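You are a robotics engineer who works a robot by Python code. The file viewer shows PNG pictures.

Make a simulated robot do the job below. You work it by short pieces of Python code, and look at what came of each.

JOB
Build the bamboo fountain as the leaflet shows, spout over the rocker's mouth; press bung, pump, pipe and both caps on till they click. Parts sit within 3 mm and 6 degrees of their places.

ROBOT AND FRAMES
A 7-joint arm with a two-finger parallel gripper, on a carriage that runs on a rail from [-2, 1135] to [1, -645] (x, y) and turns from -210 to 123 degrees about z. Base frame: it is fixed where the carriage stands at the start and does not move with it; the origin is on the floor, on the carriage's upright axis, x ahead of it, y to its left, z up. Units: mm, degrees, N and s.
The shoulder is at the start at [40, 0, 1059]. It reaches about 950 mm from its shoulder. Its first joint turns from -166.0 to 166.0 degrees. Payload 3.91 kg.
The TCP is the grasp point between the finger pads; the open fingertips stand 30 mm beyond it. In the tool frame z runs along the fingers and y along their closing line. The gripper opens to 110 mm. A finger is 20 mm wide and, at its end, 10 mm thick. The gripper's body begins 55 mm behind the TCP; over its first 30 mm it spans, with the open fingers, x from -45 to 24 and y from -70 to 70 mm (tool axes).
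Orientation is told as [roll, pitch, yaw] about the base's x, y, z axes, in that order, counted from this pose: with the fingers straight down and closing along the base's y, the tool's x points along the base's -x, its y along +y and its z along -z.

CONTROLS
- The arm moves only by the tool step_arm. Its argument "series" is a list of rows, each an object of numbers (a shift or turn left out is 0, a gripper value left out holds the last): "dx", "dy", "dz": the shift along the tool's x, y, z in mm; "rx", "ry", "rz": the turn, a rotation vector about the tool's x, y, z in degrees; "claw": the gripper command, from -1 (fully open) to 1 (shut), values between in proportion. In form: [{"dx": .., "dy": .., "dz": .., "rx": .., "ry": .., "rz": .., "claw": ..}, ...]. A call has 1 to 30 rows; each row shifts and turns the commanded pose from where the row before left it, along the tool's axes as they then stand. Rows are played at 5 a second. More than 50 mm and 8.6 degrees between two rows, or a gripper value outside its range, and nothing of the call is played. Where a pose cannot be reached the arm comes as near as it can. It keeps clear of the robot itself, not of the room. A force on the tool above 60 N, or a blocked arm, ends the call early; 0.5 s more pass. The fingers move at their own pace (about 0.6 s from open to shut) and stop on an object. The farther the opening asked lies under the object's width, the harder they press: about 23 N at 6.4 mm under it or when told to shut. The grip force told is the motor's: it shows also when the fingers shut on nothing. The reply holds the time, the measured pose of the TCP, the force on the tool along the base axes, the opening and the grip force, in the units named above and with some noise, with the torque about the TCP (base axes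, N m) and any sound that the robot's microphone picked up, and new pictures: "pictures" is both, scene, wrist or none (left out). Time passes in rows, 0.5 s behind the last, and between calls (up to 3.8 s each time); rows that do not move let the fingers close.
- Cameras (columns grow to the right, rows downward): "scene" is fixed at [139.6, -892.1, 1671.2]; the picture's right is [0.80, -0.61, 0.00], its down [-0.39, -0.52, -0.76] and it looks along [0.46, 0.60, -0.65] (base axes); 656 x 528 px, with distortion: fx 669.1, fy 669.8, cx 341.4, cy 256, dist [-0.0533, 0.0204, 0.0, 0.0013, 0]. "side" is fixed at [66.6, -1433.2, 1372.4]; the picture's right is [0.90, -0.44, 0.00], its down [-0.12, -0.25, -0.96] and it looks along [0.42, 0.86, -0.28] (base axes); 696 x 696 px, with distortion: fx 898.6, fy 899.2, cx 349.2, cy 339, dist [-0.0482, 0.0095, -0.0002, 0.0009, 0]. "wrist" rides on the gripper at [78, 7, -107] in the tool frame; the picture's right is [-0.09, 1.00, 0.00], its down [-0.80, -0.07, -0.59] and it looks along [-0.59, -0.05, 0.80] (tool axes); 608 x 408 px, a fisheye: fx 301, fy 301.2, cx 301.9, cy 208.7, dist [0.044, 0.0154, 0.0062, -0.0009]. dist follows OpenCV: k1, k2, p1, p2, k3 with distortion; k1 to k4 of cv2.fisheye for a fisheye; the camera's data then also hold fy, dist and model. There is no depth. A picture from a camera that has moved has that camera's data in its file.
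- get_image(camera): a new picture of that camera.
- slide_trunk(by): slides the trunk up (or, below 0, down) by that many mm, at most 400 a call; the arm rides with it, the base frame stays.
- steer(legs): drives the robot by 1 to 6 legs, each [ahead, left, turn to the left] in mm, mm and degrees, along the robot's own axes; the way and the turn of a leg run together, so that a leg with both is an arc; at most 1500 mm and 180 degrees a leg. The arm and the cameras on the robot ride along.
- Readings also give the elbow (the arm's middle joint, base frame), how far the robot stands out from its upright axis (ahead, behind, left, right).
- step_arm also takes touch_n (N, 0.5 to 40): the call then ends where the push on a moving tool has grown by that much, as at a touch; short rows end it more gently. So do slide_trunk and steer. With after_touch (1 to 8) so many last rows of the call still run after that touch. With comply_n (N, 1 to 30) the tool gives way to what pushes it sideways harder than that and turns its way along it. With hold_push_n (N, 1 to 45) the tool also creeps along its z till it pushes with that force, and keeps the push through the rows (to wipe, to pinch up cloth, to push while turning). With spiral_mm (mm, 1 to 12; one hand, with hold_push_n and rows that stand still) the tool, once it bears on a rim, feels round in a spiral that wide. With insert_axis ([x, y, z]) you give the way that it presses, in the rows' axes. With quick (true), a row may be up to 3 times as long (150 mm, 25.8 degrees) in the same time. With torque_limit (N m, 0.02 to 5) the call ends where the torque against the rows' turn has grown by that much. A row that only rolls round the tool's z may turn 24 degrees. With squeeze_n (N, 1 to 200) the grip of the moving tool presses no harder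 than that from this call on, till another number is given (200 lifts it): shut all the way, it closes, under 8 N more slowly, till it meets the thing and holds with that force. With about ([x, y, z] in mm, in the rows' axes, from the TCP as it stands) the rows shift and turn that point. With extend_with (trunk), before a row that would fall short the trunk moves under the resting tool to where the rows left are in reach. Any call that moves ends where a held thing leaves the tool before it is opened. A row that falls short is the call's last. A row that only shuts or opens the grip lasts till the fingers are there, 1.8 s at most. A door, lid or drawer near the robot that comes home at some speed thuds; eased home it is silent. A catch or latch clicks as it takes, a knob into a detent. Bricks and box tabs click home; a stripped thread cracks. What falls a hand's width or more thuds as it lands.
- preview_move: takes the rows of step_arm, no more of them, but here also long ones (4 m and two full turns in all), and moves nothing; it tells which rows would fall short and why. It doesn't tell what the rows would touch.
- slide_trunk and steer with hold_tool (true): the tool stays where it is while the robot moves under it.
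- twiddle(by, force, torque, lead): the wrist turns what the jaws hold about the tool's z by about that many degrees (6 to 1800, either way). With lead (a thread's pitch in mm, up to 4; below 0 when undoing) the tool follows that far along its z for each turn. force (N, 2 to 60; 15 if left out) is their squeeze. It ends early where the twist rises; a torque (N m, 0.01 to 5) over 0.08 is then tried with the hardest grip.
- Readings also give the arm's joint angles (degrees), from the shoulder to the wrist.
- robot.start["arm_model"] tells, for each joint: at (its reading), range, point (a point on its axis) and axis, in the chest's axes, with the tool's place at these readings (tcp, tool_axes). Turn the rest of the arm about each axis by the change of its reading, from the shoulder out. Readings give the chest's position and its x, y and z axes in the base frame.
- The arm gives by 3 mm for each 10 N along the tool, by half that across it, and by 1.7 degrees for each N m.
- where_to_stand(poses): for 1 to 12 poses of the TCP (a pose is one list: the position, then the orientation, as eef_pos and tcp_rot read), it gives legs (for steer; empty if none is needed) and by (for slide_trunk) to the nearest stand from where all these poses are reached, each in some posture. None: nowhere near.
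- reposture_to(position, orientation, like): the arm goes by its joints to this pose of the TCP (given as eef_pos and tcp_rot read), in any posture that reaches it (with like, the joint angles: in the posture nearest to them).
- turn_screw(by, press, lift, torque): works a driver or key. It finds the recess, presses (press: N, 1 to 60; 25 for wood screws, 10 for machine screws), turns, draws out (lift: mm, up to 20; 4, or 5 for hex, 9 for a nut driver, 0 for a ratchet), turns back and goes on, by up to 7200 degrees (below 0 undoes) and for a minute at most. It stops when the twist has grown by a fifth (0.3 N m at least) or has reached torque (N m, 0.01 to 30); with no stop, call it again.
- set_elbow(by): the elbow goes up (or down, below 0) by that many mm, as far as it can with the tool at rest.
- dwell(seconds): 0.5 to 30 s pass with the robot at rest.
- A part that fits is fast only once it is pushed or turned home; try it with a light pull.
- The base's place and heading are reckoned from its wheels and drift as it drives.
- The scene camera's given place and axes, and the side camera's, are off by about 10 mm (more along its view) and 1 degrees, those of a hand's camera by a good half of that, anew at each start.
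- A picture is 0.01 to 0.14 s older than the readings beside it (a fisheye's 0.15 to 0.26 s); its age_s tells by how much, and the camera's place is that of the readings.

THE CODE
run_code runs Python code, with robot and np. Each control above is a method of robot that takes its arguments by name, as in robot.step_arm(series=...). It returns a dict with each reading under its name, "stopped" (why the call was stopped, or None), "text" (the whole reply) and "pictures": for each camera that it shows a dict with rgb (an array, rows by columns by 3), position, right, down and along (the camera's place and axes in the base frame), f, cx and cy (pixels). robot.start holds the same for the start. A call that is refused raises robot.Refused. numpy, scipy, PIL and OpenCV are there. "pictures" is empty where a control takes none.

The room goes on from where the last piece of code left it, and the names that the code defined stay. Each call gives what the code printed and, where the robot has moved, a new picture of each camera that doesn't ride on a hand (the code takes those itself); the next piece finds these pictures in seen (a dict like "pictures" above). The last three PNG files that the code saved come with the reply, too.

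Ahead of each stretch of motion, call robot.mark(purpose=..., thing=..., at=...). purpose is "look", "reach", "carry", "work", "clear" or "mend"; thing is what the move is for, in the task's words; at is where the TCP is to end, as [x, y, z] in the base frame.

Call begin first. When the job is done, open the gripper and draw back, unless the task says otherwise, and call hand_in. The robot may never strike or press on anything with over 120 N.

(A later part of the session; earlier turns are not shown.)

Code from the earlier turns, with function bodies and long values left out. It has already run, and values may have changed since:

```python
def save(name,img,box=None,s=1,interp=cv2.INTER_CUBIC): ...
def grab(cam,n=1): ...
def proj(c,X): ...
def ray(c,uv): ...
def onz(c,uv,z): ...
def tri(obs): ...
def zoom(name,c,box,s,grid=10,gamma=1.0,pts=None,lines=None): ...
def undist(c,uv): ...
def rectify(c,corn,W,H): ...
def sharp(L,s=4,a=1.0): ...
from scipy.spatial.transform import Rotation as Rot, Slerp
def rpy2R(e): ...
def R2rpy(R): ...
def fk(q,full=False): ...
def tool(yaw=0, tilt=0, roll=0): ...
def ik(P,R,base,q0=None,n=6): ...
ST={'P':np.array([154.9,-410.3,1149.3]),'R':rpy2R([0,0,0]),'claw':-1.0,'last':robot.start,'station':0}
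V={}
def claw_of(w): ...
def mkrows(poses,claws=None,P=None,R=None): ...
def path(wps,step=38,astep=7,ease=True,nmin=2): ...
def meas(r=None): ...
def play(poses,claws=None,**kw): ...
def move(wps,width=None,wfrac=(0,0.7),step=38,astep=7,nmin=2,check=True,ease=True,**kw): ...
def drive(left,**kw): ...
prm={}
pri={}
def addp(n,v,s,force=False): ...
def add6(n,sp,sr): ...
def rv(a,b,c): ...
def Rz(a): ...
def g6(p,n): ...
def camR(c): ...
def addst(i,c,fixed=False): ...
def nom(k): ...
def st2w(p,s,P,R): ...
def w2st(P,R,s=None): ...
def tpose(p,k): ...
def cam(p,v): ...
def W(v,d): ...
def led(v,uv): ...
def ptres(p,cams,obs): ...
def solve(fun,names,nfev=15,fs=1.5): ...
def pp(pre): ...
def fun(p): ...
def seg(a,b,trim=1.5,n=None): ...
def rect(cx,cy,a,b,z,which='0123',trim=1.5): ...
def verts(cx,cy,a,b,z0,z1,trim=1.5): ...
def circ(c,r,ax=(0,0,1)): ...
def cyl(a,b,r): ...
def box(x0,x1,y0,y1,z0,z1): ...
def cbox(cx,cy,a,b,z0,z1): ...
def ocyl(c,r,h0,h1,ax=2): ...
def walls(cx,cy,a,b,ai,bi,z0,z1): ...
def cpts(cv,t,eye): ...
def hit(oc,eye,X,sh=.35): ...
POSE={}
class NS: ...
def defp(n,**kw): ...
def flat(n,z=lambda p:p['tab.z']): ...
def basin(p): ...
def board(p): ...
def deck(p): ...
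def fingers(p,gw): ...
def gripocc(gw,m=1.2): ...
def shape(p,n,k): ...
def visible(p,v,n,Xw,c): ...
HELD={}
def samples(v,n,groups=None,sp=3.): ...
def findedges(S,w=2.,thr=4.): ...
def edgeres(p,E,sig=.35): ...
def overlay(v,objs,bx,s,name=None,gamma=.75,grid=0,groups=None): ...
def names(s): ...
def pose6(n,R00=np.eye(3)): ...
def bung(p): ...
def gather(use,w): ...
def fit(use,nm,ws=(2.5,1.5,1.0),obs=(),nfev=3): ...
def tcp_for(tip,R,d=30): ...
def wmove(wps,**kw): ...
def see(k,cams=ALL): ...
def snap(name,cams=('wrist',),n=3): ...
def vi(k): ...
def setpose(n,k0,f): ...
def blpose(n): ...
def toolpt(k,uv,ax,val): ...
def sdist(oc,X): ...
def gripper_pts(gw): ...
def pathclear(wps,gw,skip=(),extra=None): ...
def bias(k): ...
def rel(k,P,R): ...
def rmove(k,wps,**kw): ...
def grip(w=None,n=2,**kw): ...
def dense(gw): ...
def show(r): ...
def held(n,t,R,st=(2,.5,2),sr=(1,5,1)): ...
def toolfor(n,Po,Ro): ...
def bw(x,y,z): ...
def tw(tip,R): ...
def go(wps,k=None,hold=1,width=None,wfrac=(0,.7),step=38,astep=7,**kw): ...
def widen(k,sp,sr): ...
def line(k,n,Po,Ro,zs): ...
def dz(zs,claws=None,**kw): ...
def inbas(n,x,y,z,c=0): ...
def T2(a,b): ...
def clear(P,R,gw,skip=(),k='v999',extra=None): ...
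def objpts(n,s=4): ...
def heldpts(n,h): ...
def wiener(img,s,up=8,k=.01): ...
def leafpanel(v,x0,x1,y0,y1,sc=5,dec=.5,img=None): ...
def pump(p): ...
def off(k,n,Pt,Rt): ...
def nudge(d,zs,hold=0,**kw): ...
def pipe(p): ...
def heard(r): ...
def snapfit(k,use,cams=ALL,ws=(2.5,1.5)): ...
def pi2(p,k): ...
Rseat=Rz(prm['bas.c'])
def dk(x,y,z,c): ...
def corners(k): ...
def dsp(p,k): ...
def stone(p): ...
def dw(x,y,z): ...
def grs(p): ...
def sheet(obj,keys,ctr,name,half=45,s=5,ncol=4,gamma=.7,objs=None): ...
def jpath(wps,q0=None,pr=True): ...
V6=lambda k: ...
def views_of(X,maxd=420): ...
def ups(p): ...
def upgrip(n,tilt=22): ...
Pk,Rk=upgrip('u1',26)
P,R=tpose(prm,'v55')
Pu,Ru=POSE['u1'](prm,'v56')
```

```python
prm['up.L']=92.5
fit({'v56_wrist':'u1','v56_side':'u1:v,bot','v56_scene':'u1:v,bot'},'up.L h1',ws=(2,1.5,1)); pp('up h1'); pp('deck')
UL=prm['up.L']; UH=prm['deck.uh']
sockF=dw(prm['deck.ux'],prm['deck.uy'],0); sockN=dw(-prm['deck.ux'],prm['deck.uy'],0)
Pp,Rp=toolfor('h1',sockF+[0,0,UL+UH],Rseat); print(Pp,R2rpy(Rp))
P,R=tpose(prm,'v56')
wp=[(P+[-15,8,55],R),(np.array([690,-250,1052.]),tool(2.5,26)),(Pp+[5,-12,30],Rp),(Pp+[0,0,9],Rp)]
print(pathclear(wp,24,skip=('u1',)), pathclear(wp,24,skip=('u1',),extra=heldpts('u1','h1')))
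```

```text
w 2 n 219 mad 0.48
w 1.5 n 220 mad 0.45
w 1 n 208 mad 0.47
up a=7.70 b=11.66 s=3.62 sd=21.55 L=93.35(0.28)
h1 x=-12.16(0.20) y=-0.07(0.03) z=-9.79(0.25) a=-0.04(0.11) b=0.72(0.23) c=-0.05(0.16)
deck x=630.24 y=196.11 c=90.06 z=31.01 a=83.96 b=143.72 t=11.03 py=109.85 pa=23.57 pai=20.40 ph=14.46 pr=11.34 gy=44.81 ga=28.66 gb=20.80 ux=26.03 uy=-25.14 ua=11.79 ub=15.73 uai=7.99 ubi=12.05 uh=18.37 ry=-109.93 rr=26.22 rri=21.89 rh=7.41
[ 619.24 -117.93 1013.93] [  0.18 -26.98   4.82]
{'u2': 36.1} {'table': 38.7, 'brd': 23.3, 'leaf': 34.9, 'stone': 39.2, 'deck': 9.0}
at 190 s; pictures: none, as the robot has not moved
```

```python
r=go(wp,None,hold=4)
see('v57'); HELD['v57']='u1'; widen('v57',1.5,.2)
def autofit(k,objs,extra={},rng=3,par='',ws=(2,1.5,1),init=None):
    # coarse search on x,y so that the fit does not lock on a neighbouring edge
    best=[]
    base={c:(prm[init+'.'+c] if init else 0) for c in 'xyzabc'}
    for dx in (-2,0,2) if rng else (0,):
        for dy in (-2,0,2) if rng else (0,):
            for c in 'xyzabc': prm[k+'.'+c]=base[c]
            prm[k+'.x']+=dx; prm[k+'.y']+=dy
            for w in (2,1.5):
                E=gather({k+'_wrist':objs},w); solve(lambda p:edgeres(p,E),names(k+'.x '+k+'.y '+k+'.z'),2)
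            E=gather({k+'_wrist':objs},1.); r=edgeres(prm,E)
            best.append((-np.exp(-r**2/2).sum(),[prm[k+'.'+c] for c in 'xyz']))
    best.sort(key=lambda b:b[0]); print([(round(b[0]),np.round(b[1],1).tolist()) for b in best[:9:2]])
    for c,v in zip('xyz',best[0][1]): prm[k+'.'+c]=v
    u={k+'_wrist':objs}; u.update(extra)
    fit(u,V6(k)+' '+par,ws=ws); pp(k+' '+par)
autofit('v57','deck bas stone gr')
off('v57','u1',sockF+[0,0,UL+UH],Rseat)
overlay('v57_wrist',['u1','deck','bas','stone','gr'],(150,0,460,240),4,'a.png')
sheet('u1',['v57_scene','v57_side'],sockF+[0,0,25],'b.png',half=35,s=10,ncol=2,objs=['u1','deck'])
```

```text
t 193.5 pos [618.2, -118.6, 1023.3] rot [0.2, -26.9, 4.6] F [0.12, 0.12, -0.27] T [0.0, 0.02, 0.03] grip 23.2 22.7 q [19, 23, 20, 106, -10, 26, 2] trunk 1057.1
   err [-1.5  0.6  0.5] [ 0.02  0.08 -0.19]
Traceback (most recent call last):
  File "code116", line 20, in <module>
    autofit('v57','deck bas stone gr')
    ~~~~~~~^^^^^^^^^^^^^^^^^^^^^^^^^^^
  File "code116", line 13, in autofit
    E=gather({k+'_wrist':objs},w); solve(lambda p:edgeres(p,E),names(k+'.x '+k+'.y '+k+'.z'),2)
                                   ~~~~~^^^^^^^^^^^^^^^^^^^^^^^^^^^^^^^^^^^^^^^^^^^^^^^^^^^^^^^
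  File "code12", line 85, in solve
    x+=dx
numpy._core._exceptions._UFuncOutputCastingError: Cannot cast ufunc 'add' output from dtype('float64') to dtype('int64') with casting rule 'same_kind'
at 194 s; pictures: scene, side
```

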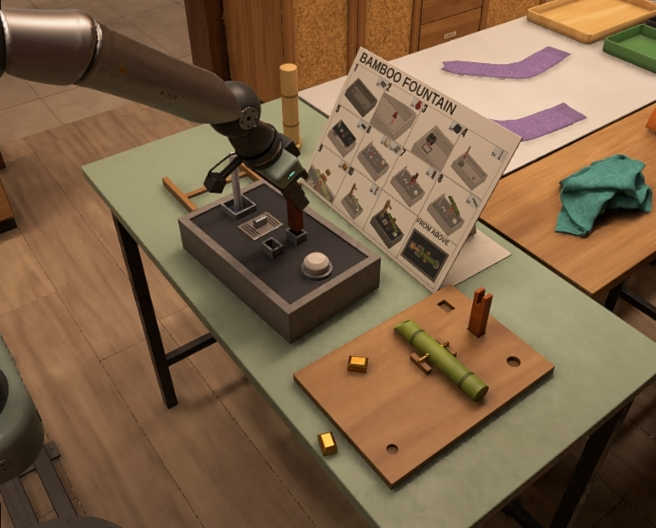

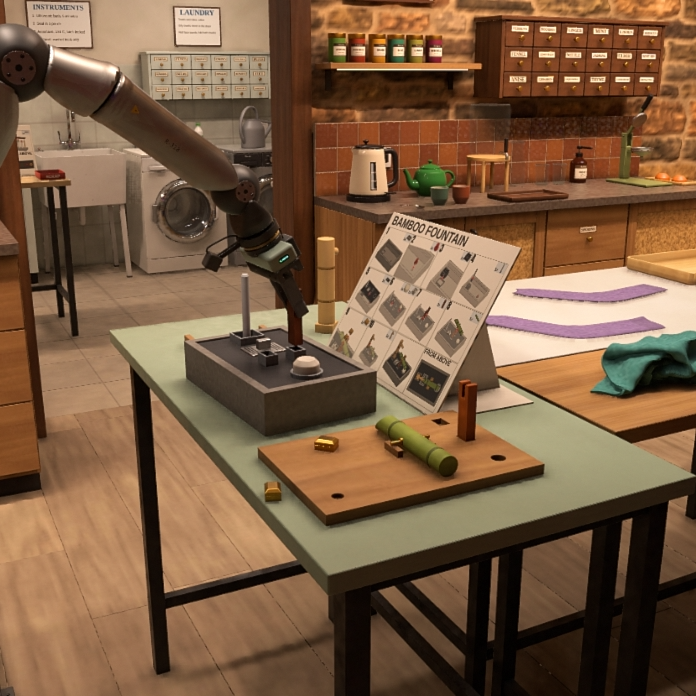

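```python
def autofit(k,objs,extra={},rng=3,par='',ws=(2,1.5,1),init=None):
    best=[]
    base={c:float(prm[init+'.'+c] if init else 0) for c in 'xyzabc'}
    for dx in (-2,0,2) if rng else (0,):
        for dy in (-2,0,2) if rng else (0,):
            for c in 'xyzabc': prm[k+'.'+c]=base[c]
            prm[k+'.x']+=dx; prm[k+'.y']+=dy
            for w in (2,1.5):
                E=gather({k+'_wrist':objs},w); solve(lambda p:edgeres(p,E),names(k+'.x '+k+'.y '+k+'.z'),2)
            E=gather({k+'_wrist':objs},1.); r=edgeres(prm,E)
            best.append((-np.exp(-r**2/2).sum(),[prm[k+'.'+c] for c in 'xyz']))
    best.sort(key=lambda b:b[0]); print([(round(b[0]),np.round(b[1],1).tolist()) for b in best[:9:2]])
    for c,v in zip('xyz',best[0][1]): prm[k+'.'+c]=v
    u={k+'_wrist':objs}; u.update(extra)
    fit(u,V6(k)+' '+par,ws=ws); pp(k+' '+par)
autofit('v57','deck bas stone gr')
off('v57','u1',sockF+[0,0,UL+UH],Rseat)
overlay('v57_wrist',['u1','deck','bas','stone','gr'],(150,0,460,240),4,'a.png')
sheet('u1',['v57_scene','v57_side'],sockF+[0,0,25],'b.png',half=35,s=10,ncol=2,objs=['u1','deck'])
```

```text
[(-469, [0.3, -0.7, -0.8]), (-453, [0.1, -0.7, -0.7]), (-350, [-0.9, 0.9, 0.8]), (-303, [3.0, -0.9, -0.5]), (-152, [3.0, 2.5, -0.8])]
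w 2 n 765 mad 0.64
w 1.5 n 744 mad 0.63
w 1 n 682 mad 0.57
v57 x=-0.33(0.08) y=-0.29(0.06) z=-0.71(0.04) a=-0.14(0.02) b=-0.35(0.04) c=-0.08(0.02)
v57 offset [-1.52  0.44  9.2 ] rot [-0.18 -0.24 -0.28] bias [-1.49  0.29  0.17]
at 194 s; pictures: a.png, b.png
```

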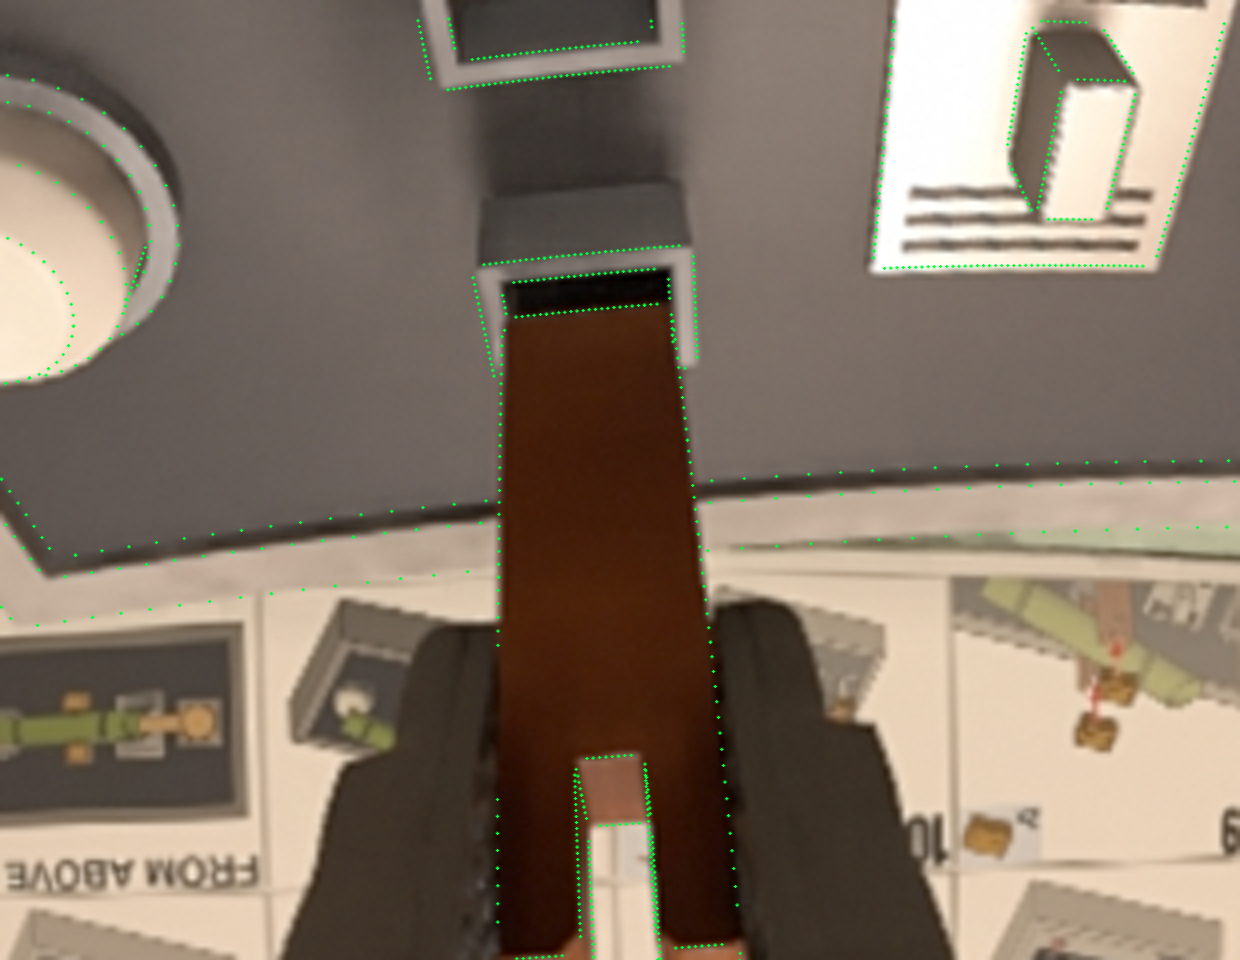

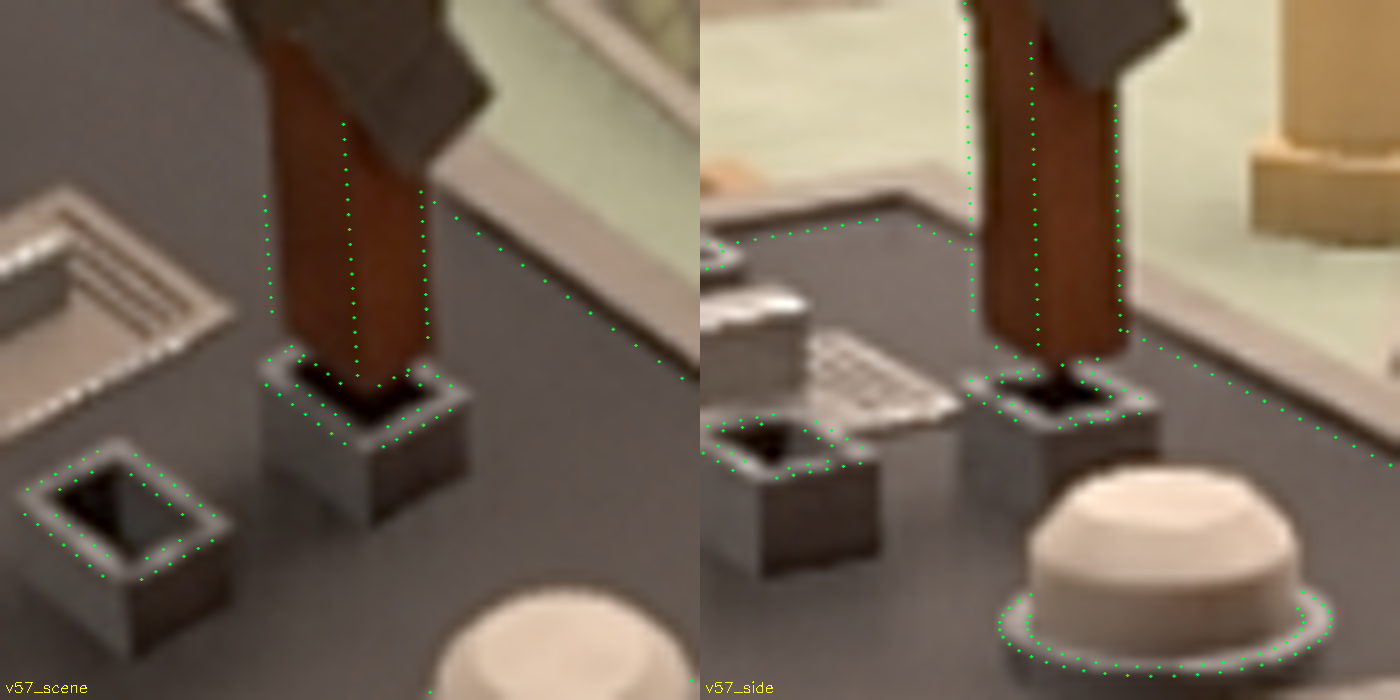

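```python
def eres(k,cams,spec,w=1.5):
    # mean shift (px) of the found edges against the model, by least squares
    for c in cams:
        for s in spec.split():
            E=gather({k+'_'+c:s},w)
            if not E: continue
            A=[];b=[]
            for e in E:
                cm=cam(prm,e['v']); 
                r=edgeres(prm,[e]); A.append(e['nr']); b.append(r)
            A=np.vstack(A); b=np.concatenate(b)
            print(c,s,len(b),np.linalg.lstsq(np.vstack([A,.3*np.eye(2)]),np.r_[b,0,0],rcond=None)[0].round(2))
eres('v57',['wrist','scene','side'],'deck:uo,ui u1:v,bot fin')
```

```text
wrist deck:uo,ui 85 [-0.58 -0.09]
wrist u1:v,bot 89 [-0.31  0.49]
wrist fin 42 [0.39 0.61]
scene deck:uo,ui 34 [-0.69  1.06]
scene u1:v,bot 16 [-1.84  0.69]
side deck:uo,ui 35 [-1.51  0.18]
side u1:v,bot 29 [-1.59  0.41]
at 194 s; pictures: none, as the robot has not moved
```

```python
def eres(k,cams,spec,w=1.5):
    for c in cams:
        for s in spec.split():
            E=gather({k+'_'+c:s},w)
            if not E: continue
            A=np.vstack([e['nr'] for e in E]); b=np.concatenate([-edgeres(prm,[e],1.)/e['wt'] for e in E])
            print(c,s,len(b),'image minus model',np.linalg.lstsq(np.vstack([A,.3*np.eye(2)]),np.r_[b,0,0],rcond=None)[0].round(2))
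eres('v57',['wrist','scene','side'],'deck:uo,ui u1:v,bot')
for c in 'abc': prm['v57.'+c]=0.; pri['v57.'+c]=(0,.1)
prm['v57.x']=.8
fit({'v57_wrist':'deck:uo,ui u1 gr:ft,ht','v57_scene':'u1:v,bot','v57_side':'u1:v,bot'},V6('v57')+' h1',ws=(1.5,1.5,1)); pp('v57 h1')
eres('v57',['wrist','scene','side'],'deck:uo,ui u1:v,bot')
def boff(k,n,sock):
    Po,Ro=POSE[n](prm,k); b=Po+Ro@[0,0,-UL]; d=Rseat.T@(b-sock-[0,0,UH]); print(k,'bottom offset',d,'rot',np.degrees(Rot.from_matrix(Rseat.T@Ro).as_rotvec())); return d
boff('v57','u1',sockF)
overlay('v57_wrist',['u1','deck','bas','stone','gr'],(240,0,360,120),8,'a.png')
sheet('u1',['v57_scene','v57_side'],sockF+[0,0,25],'b.png',half=35,s=10,ncol=2,objs=['u1','deck'])
```

```text
wrist deck:uo,ui 85 image minus model [0.2  0.04]
wrist u1:v,bot 89 image minus model [ 0.24 -0.27]
scene deck:uo,ui 34 image minus model [ 0.24 -0.37]
scene u1:v,bot 16 image minus model [ 0.73 -0.32]
side deck:uo,ui 35 image minus model [ 0.53 -0.06]
side u1:v,bot 29 image minus model [ 0.7  -0.13]
w 1.5 n 343 mad 0.53
w 1.5 n 381 mad 0.53
w 1 n 365 mad 0.47
v57 x=1.72(0.16) y=-0.11(0.12) z=-2.91(0.17) a=-0.01(0.07) b=0.05(0.08) c=0.23(0.06)
h1 x=-11.95(0.19) y=-0.08(0.03) z=-9.98(0.22) a=-0.06(0.11) b=0.61(0.14) c=0.21(0.16)
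wrist deck:uo,ui 67 image minus model [ 0.25 -0.06]
wrist u1:v,bot 96 image minus model [-0.02 -0.18]
scene deck:uo,ui 32 image minus model [ 0.24 -0.39]
scene u1:v,bot 16 image minus model [ 0.23 -0.25]
side deck:uo,ui 34 image minus model [ 0.5  -0.08]
side u1:v,bot 30 image minus model [-0.   -0.57]
v57 bottom offset [0.31 0.62 7.03] rot [ 0.13  0.03 -0.19]
at 194 s; pictures: a.png, b.png
```

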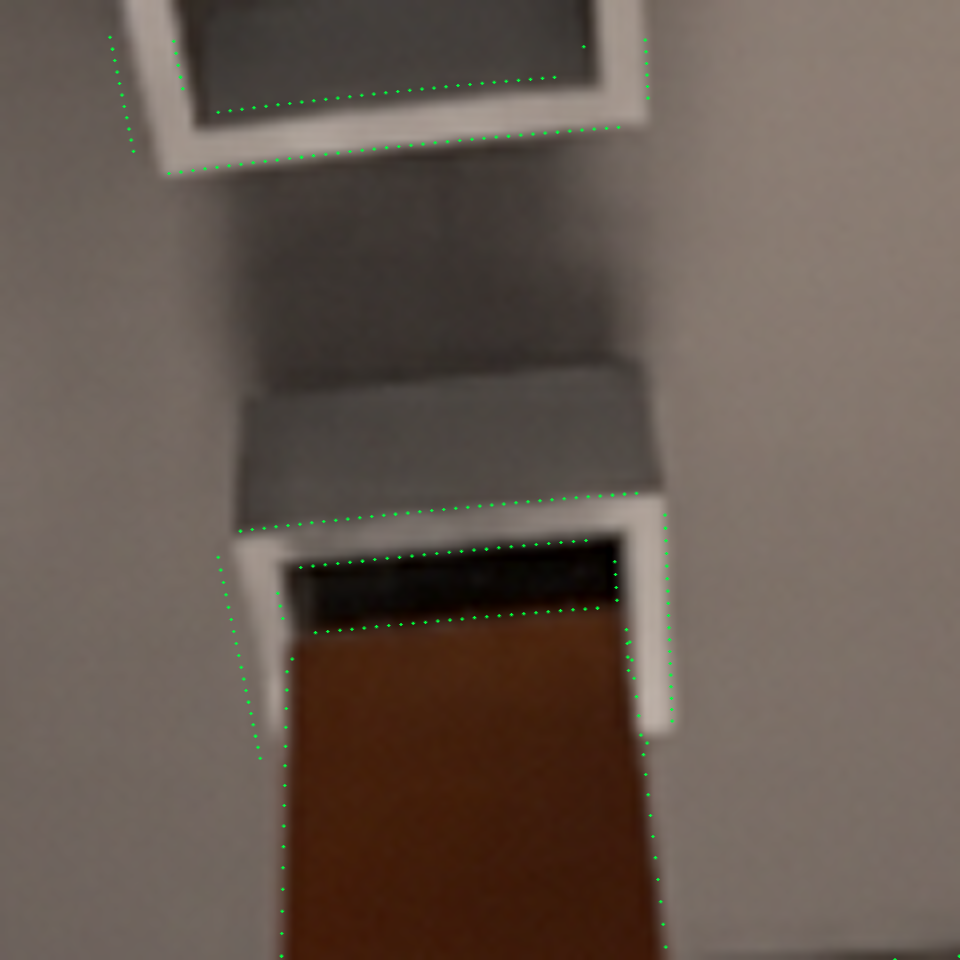

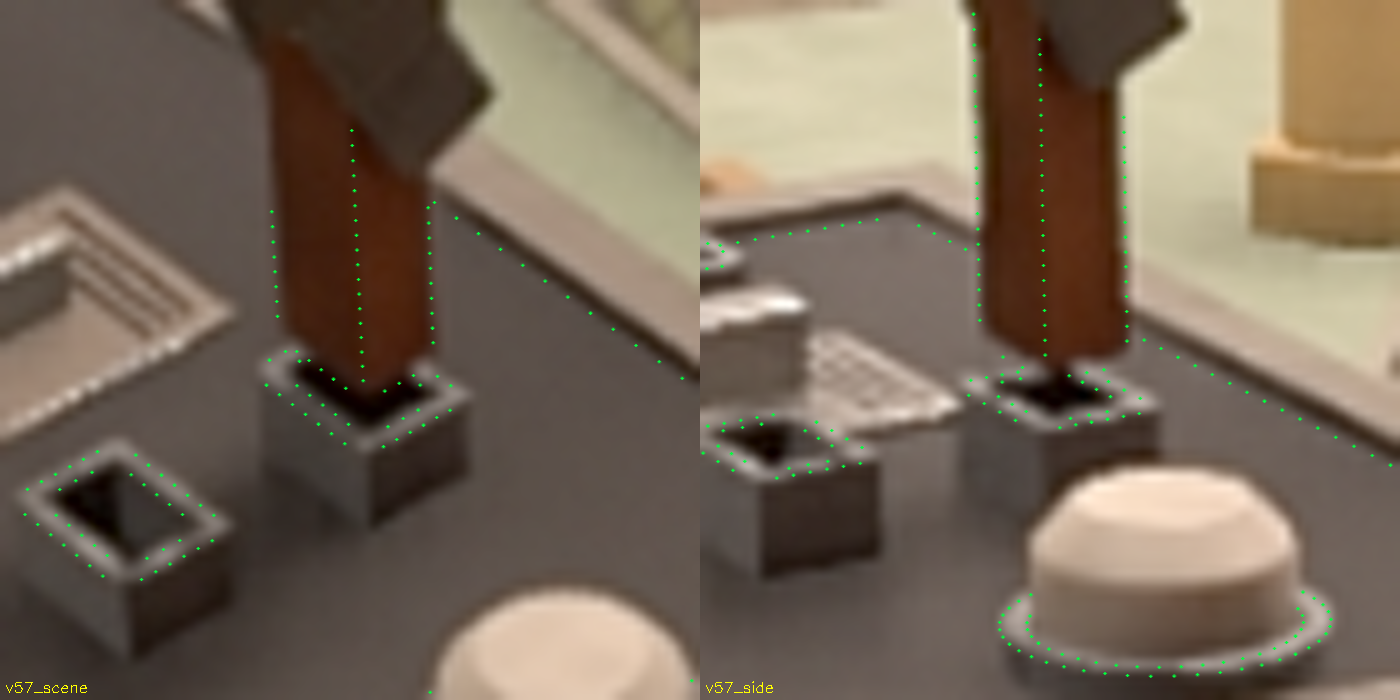

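```python
vs=[v[0] for v in views_of(dw(0,-25,18),260) if vi(v[0][:-6])>=38]; print(vs)
for c in ['ua','ub','uai','ubi','uh','ux','uy']: pri['deck.'+c]=(prm['deck.'+c],1.0)
prm['deck.ub']=15.3; prm['v57.y']=-0.45; prm['v57.x']=1.0; prm['v57.z']=-2.
fit({'v57_wrist':'deck:uo,ui u1 gr:ft,ht','v57_scene':'u1:v,bot','v57_side':'u1:v,bot'},V6('v57')+' h1 deck.ua deck.ub deck.uai deck.ubi',ws=(1.5,1.5,1)); pp('v57 h1 deck')
eres('v57',['wrist','scene','side'],'deck:uo,ui u1:v,bot')
boff('v57','u1',sockF)
overlay('v57_wrist',['u1','deck','bas','stone','gr'],(240,0,360,120),8,'a.png')
```

```text
['v38_wrist', 'v39_wrist', 'v40_wrist', 'v41_wrist', 'v42_wrist', 'v43_wrist', 'v57_wrist']
w 1.5 n 406 mad 0.49
w 1.5 n 406 mad 0.5
w 1 n 392 mad 0.48
v57 x=1.13(0.16) y=-0.90(0.11) z=-2.07(0.15) a=0.09(0.07) b=0.12(0.09) c=0.20(0.05)
h1 x=-12.19(0.19) y=-0.10(0.03) z=-9.68(0.22) a=-0.06(0.11) b=0.73(0.14) c=0.22(0.16)
deck x=630.24 y=196.11 c=90.06 z=31.01 a=83.96 b=143.72 t=11.03 py=109.85 pa=23.57 pai=20.40 ph=14.46 pr=11.34 gy=44.81 ga=28.66 gb=20.80 ux=26.03 uy=-25.14 ua=11.61(0.06) ub=15.09(0.05) uai=8.67(0.06) ubi=12.38(0.07) uh=18.37 ry=-109.93 rr=26.22 rri=21.89 rh=7.41
wrist deck:uo,ui 92 image minus model [ 0.11 -0.05]
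wrist u1:v,bot 97 image minus model [-0.   -0.24]
scene deck:uo,ui 32 image minus model [ 0.38 -0.31]
scene u1:v,bot 16 image minus model [ 0.24 -0.27]
side deck:uo,ui 35 image minus model [0.64 0.01]
side u1:v,bot 30 image minus model [ 0.07 -0.36]
v57 bottom offset [-0.3   0.01  7.7 ] rot [ 0.23  0.22 -0.23]
at 194 s; pictures: a.png
```

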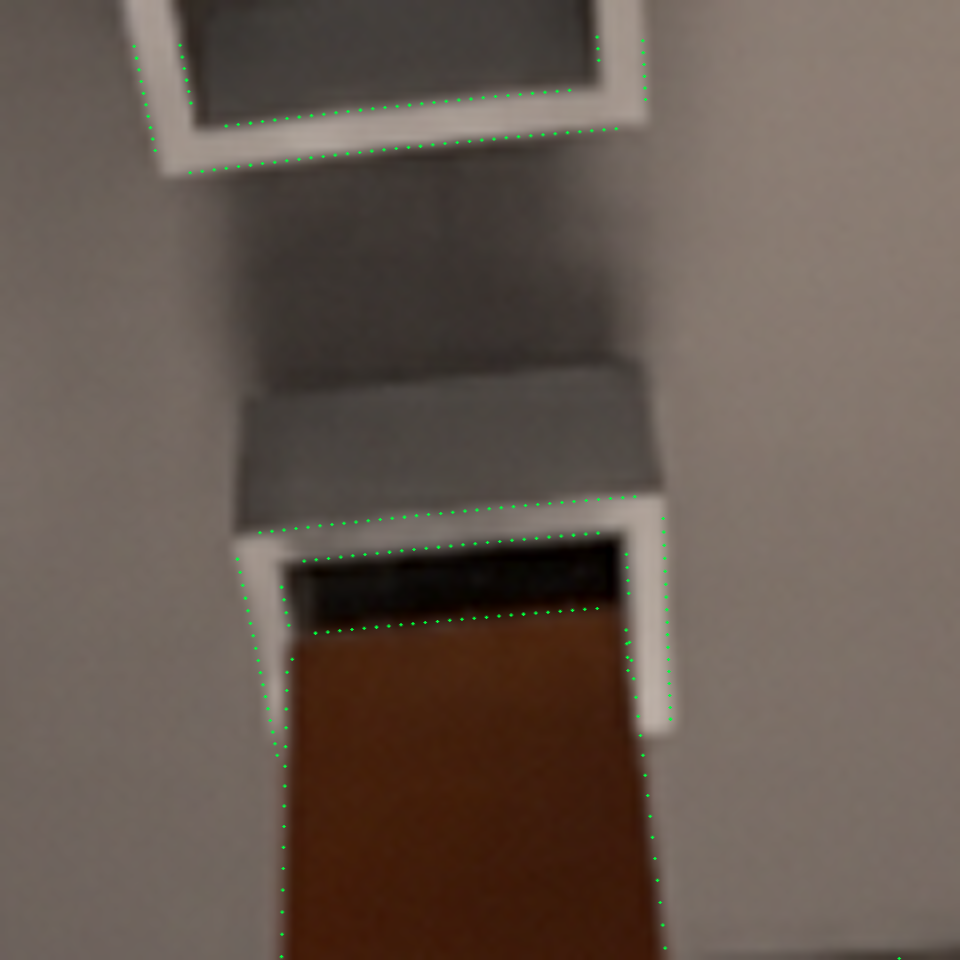

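```python
z0=meas()[0][2]
r=nudge((0.5,0.05),[-2,-4,-6,-8,-10,-13,-16,-19,-21.5,-23.5,-25,-26.5,-28],hold=2,touch_n=4)
print('sank',z0-meas()[0][2])
see('v58'); HELD['v58']='u1'; widen('v58',1.5,.1)
for c in 'xyzabc': prm['v58.'+c]=prm['v57.'+c]
fit({'v58_wrist':'deck:uo,ui gr:ft,ht','v58_scene':'u1:v','v58_side':'u1:v'},V6('v58'),ws=(2,1.5,1)); pp('v58')
boff('v58','u1',sockF)
overlay('v58_wrist',['u1','deck','bas','stone','gr'],(200,0,400,200),5,'a.png')
```

```text
t 195.4 pos [618.9, -117.7, 1014.7] rot [0.2, -26.9, 4.6] F [-0.3, -0.1, 0.2] T [0.02, 0.01, -0.01] grip 23.2 23.1 q [18, 24, 20, 106, -11, 25, 2] trunk 1057.1
   >> stopped in row 7: the force on the tool changed by as much as was asked; the commanded pose now lies on the row's line, as far along as the tool got
sank 8.599999999999909
w 2 n 231 mad 0.5
w 1.5 n 239 mad 0.51
w 1 n 233 mad 0.51
v58 x=0.61(0.12) y=-1.66(0.09) z=-1.97(0.11) a=0.12(0.06) b=0.16(0.08) c=0.13(0.05)
v58 bottom offset [ 0.8  -0.57 -0.87] rot [ 0.28  0.27 -0.32]
at 195 s; pictures: scene, side, a.png
```

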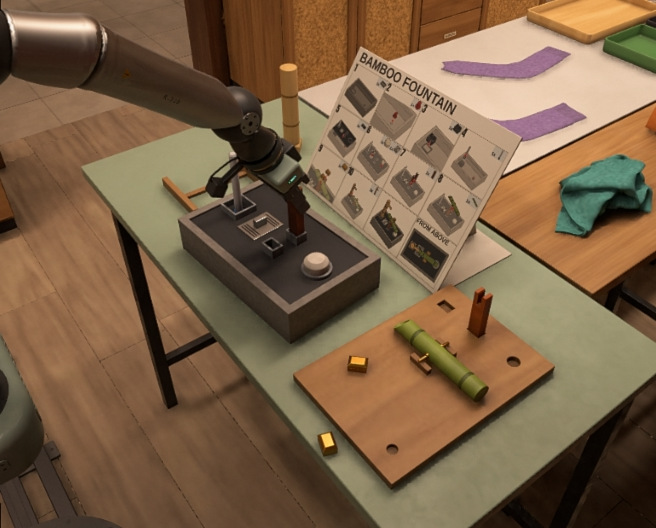

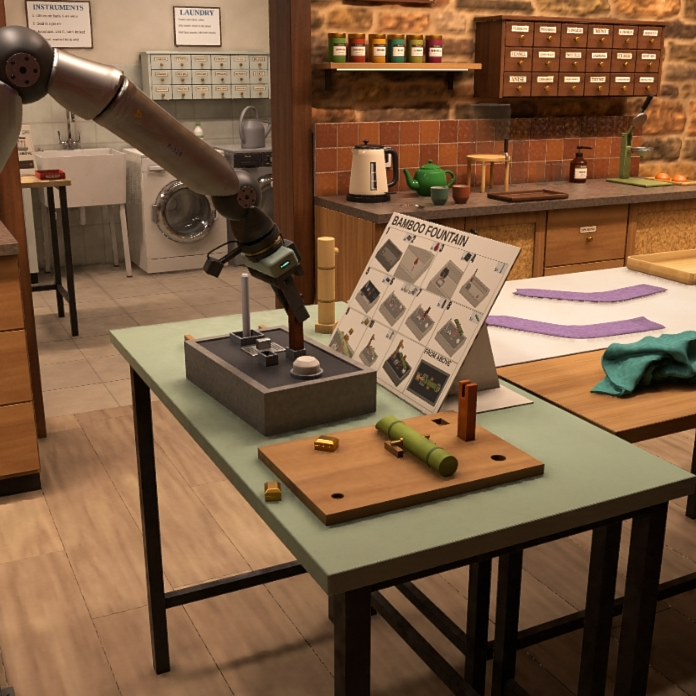

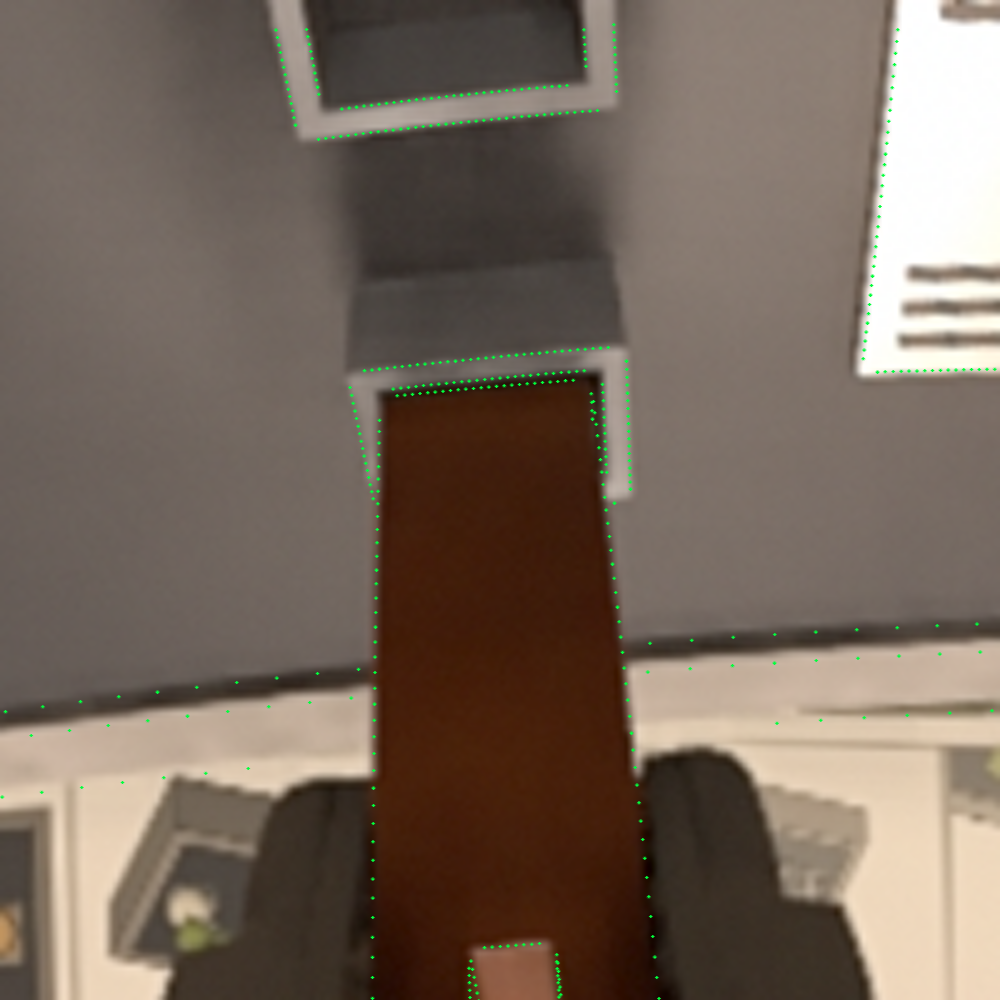

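```python
zoom('a.png',V['v58_wrist'],(260,55,340,115),14,5,.5)
sheet('u1',['v58_scene','v58_side'],sockF+[0,0,25],'b.png',half=25,s=14,ncol=2,objs=['u1','deck'])
eres('v58',['wrist','scene','side'],'deck:uo,ui u1:v,bot')
print(ST['last']['text'])
```

```text
wrist deck:uo,ui 107 image minus model [ 0.1  -0.04]
wrist u1:v,bot 89 image minus model [ 0.01 -0.81]
scene deck:uo,ui 26 image minus model [ 0.44 -0.25]
scene u1:v,bot 13 image minus model [0.3  0.22]
side deck:uo,ui 26 image minus model [0.65 0.11]
side u1:v,bot 23 image minus model [0.12 0.  ]
clock: 195.4
eef_pos: [618.9, -117.7, 1014.7]
tcp_rot: [0.2, -26.9, 4.6]
contact_force: [-0.3, -0.1, 0.2]
ft_torque: [0.02, 0.01, -0.01]
grip_width: 23.2
grip_force: 23.1
joint angles: [18.3, 23.9, 19.7, 105.7, -10.9, 25.1, 2.0]
elbow: [220.7, -150.7, 1391.1]
joints allow a turn about the tool's z of: [230.0, -220.0]
trunk travel left (down, up): [-502.0, 88.0]
robot x, y, heading: [-0.7, -101.0, -0.3]
stands out: [643.0, 209.0, 1450.0, 751.0]
chest position: [0.5, -104.2, 1057.1]
chest axes: [[1.0, -0.0032, 0.0], [0.0032, 1.0, 0.0], [0.0, 0.0, 1.0]]
stopped in row 7: the force on the tool changed by as much as was asked; the commanded pose now lies on the row's line, as far along as the tool got
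at 195 s; pictures: a.png, b.png
```

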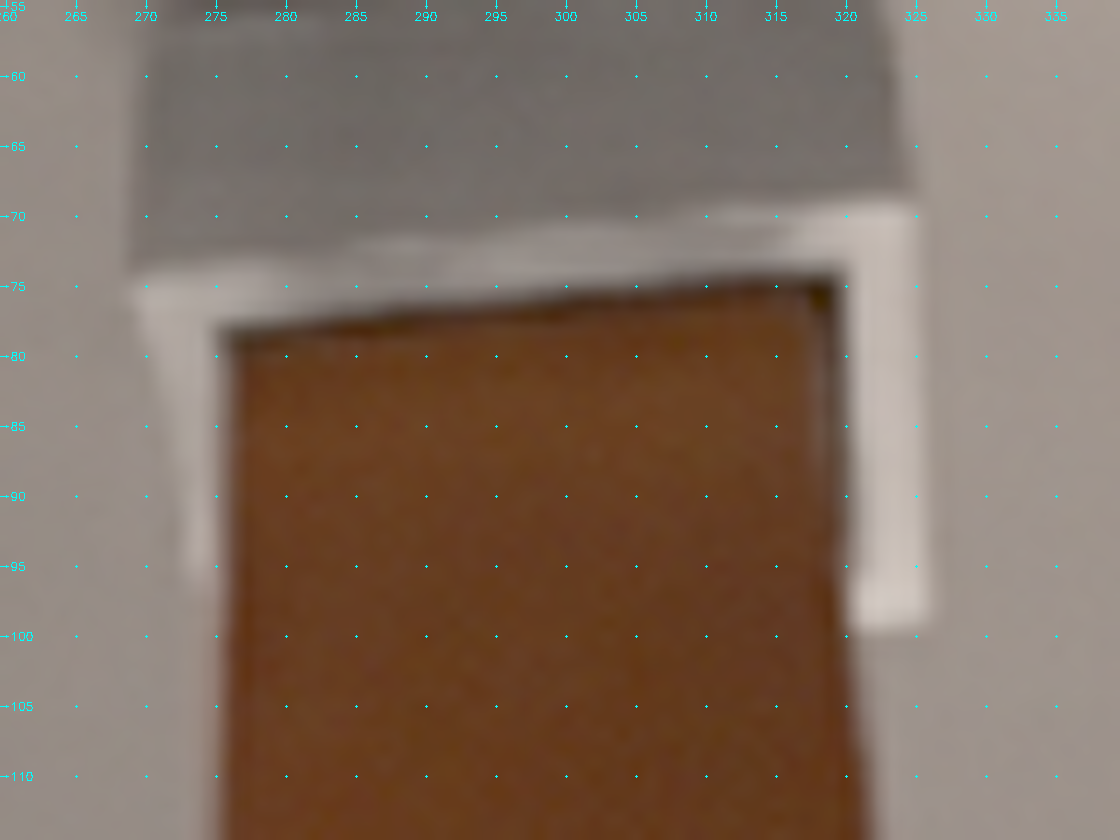

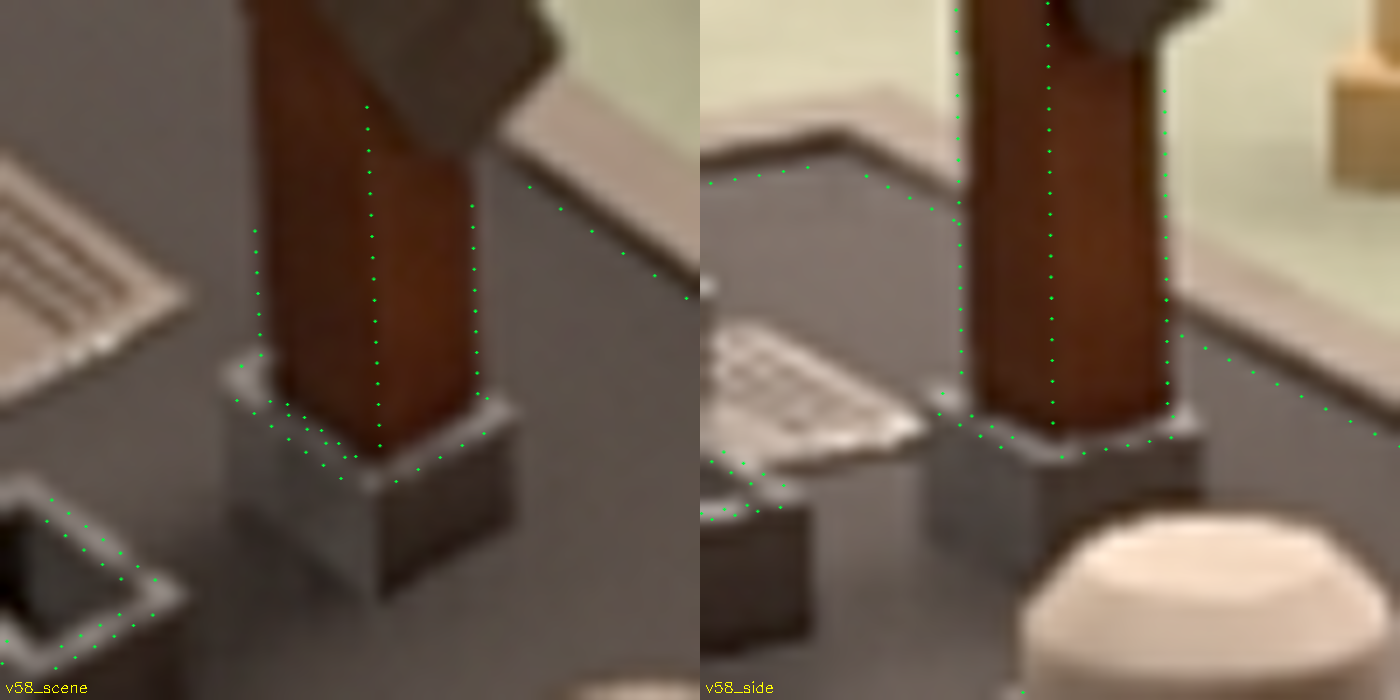

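```python
z0=meas()[0][2]
r=nudge((-0.35,0.85),[1,0.5,-1,-2.5,-4.5,-7,-10,-13,-15,-17,-18.5,-20],hold=2,touch_n=4)
print('sank',z0-meas()[0][2])
see('v59'); HELD['v59']='u1'; widen('v59',1.5,.1)
for c in 'xyzabc': prm['v59.'+c]=prm['v58.'+c]
fit({'v59_wrist':'deck:uo,ui gr:ft,ht','v59_scene':'u1:v','v59_side':'u1:v'},V6('v59'),ws=(2,1.5,1)); pp('v59')
boff('v59','u1',sockF)
overlay('v59_wrist',['u1','deck','bas','stone','gr'],(200,0,400,200),5,'a.png')
```

```text
t 198.4 pos [619.2, -117.1, 997.7] rot [0.2, -26.9, 4.6] F [0.5, 0.2, 1.3] T [0.08, 0.03, 0.01] grip 23.2 22.8 q [18, 25, 19, 107, -12, 23, 3] trunk 1057.0
   >> stopped in row 13: the force on the tool changed by as much as was asked; the commanded pose now lies on the row's line, as far along as the tool got
sank 17.0
w 2 n 268 mad 0.57
w 1.5 n 267 mad 0.58
w 1 n 256 mad 0.51
v59 x=0.39(0.11) y=-1.28(0.07) z=-1.51(0.11) a=0.01(0.06) b=0.21(0.08) c=0.15(0.05)
v59 bottom offset [ -0.31  -0.27 -17.84] rot [ 0.16  0.24 -0.3 ]
at 198 s; pictures: scene, side, a.png
```

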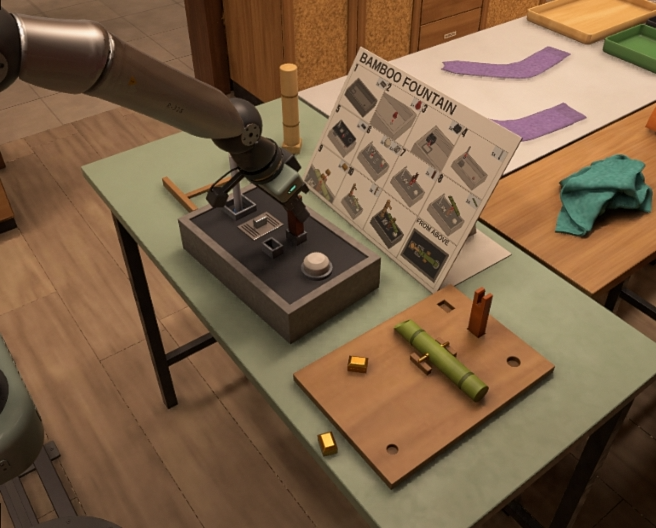

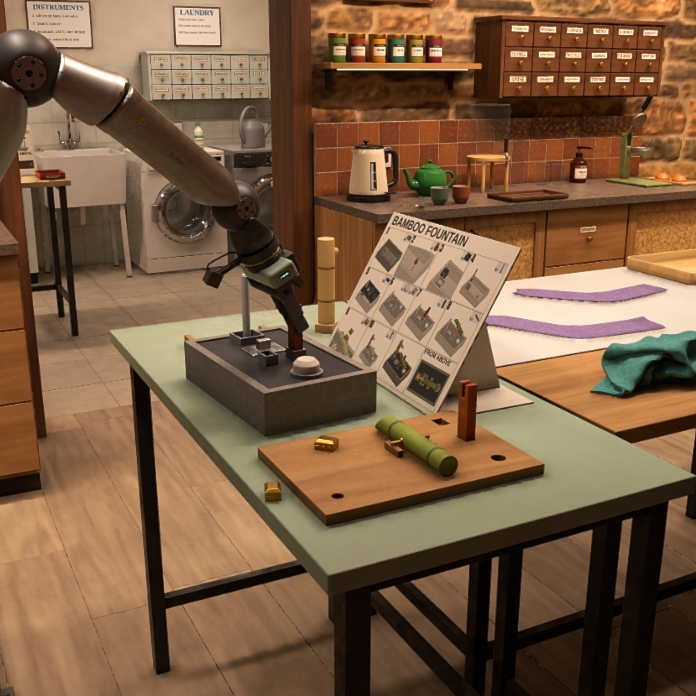

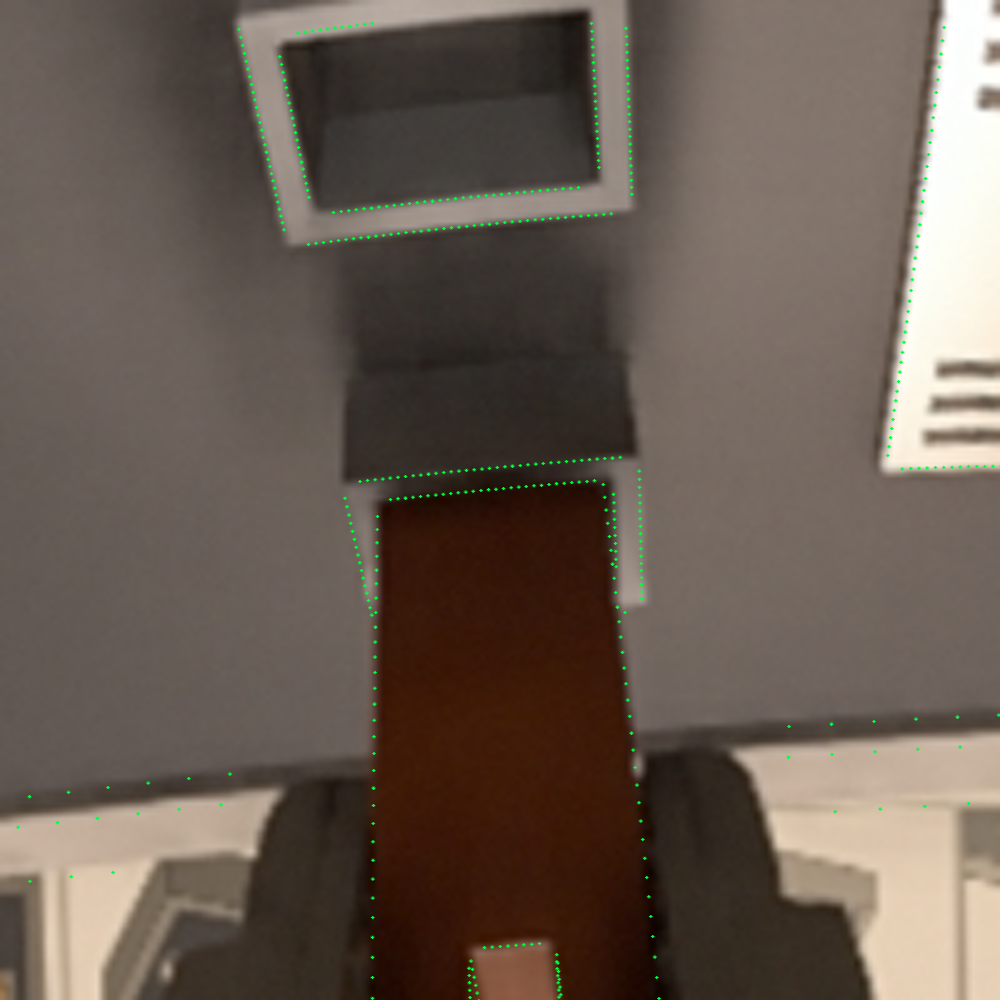

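```python
defp('u1s',x=(0,.5),y=(0,.5),z=(0,1),a=(0,.7),b=(0,.7),c=(0,1.5)); defp('u2s',x=(0,.5),y=(0,.5),z=(0,1),a=(0,.7),b=(0,.7),c=(0,1.5))
def insock(n,s):
    def f(p,k):
        t,Q=g6(p,n); R=Rseat@Q; return dw(s*p['deck.ux']+t[0],p['deck.uy']+t[1],t[2])+R@[0,0,p['up.L']],R
    return f
P,R=tpose(prm,'v59')
setpose('u1',60,insock('u1s',1))
Pk,Rk=upgrip('u2',26)
wp=[(P-40*R[:,2],R),(np.array([625,-200,1050.]),tool(4,26)),(Pk-75*Rk[:,2]+[-3,25,5],Rk),(Pk-42*Rk[:,2],Rk)]
print(pathclear(wp,42))
robot.mark(purpose='clear',thing='first upright',at=list((P-40*R[:,2]).round()))
r=grip(42,2)
robot.mark(purpose='reach',thing='second upright',at=list(Pk.round()))
r=go(wp,None,hold=4)
see('v60'); widen('v60',1.5,.2)
autofit('v60','u2 brd',init='v54',rng=0); print(bias('v60')[0])
overlay('v60_wrist',['u2','fin','brd'],(150,40,460,280),3,'a.png')
sheet('u1',['v60_scene','v60_side'],sockF+[0,0,50],'b.png',half=45,s=8,ncol=2,objs=['u1'])
```

```text
{'deck': 38.3, 'u1': 3.4, 'u2': 8.4}
t 199.2 pos [619.1, -117.1, 997.6] rot [0.2, -26.9, 4.6] F [-0.06, 0.34, 0.24] T [-0.02, 0.03, -0.05] grip 42.2 0.1 q [17, 25, 19, 107, -12, 23, 3] trunk 1057.1
   err [-0.1  0.  -0.1] [0. 0. 0.]
t 201.9 pos [627.2, -195.5, 1072.8] rot [3.9, -26.4, 4.2] F [-1.5, 5.3, 1.1] T [0.2, 0.07, 0.07] grip 51.8 3.0 q [34, 24, 27, 97, 0, 37, -16] trunk 1056.6
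   >> heard: pop
   >> stops so far: 1, the hardest at 64 N
   >> stopped in row 7: the force on the tool passed its limit at 64 N (the readings are from after the stop); the commanded pose is now the measured one
[(-140, [0.8, -1.8, 0.4])]
w 2 n 156 mad 0.19
w 1.5 n 154 mad 0.19
w 1 n 153 mad 0.19
v60 x=0.23(0.72) y=-2.12(0.30) z=0.96(0.54) a=0.19(0.07) b=-0.13(0.10) c=0.04(0.10)
[ 0.13 -1.78  1.1 ]
at 202 s; hardest force stop 64 N; pictures: scene, side, a.png, b.png
```

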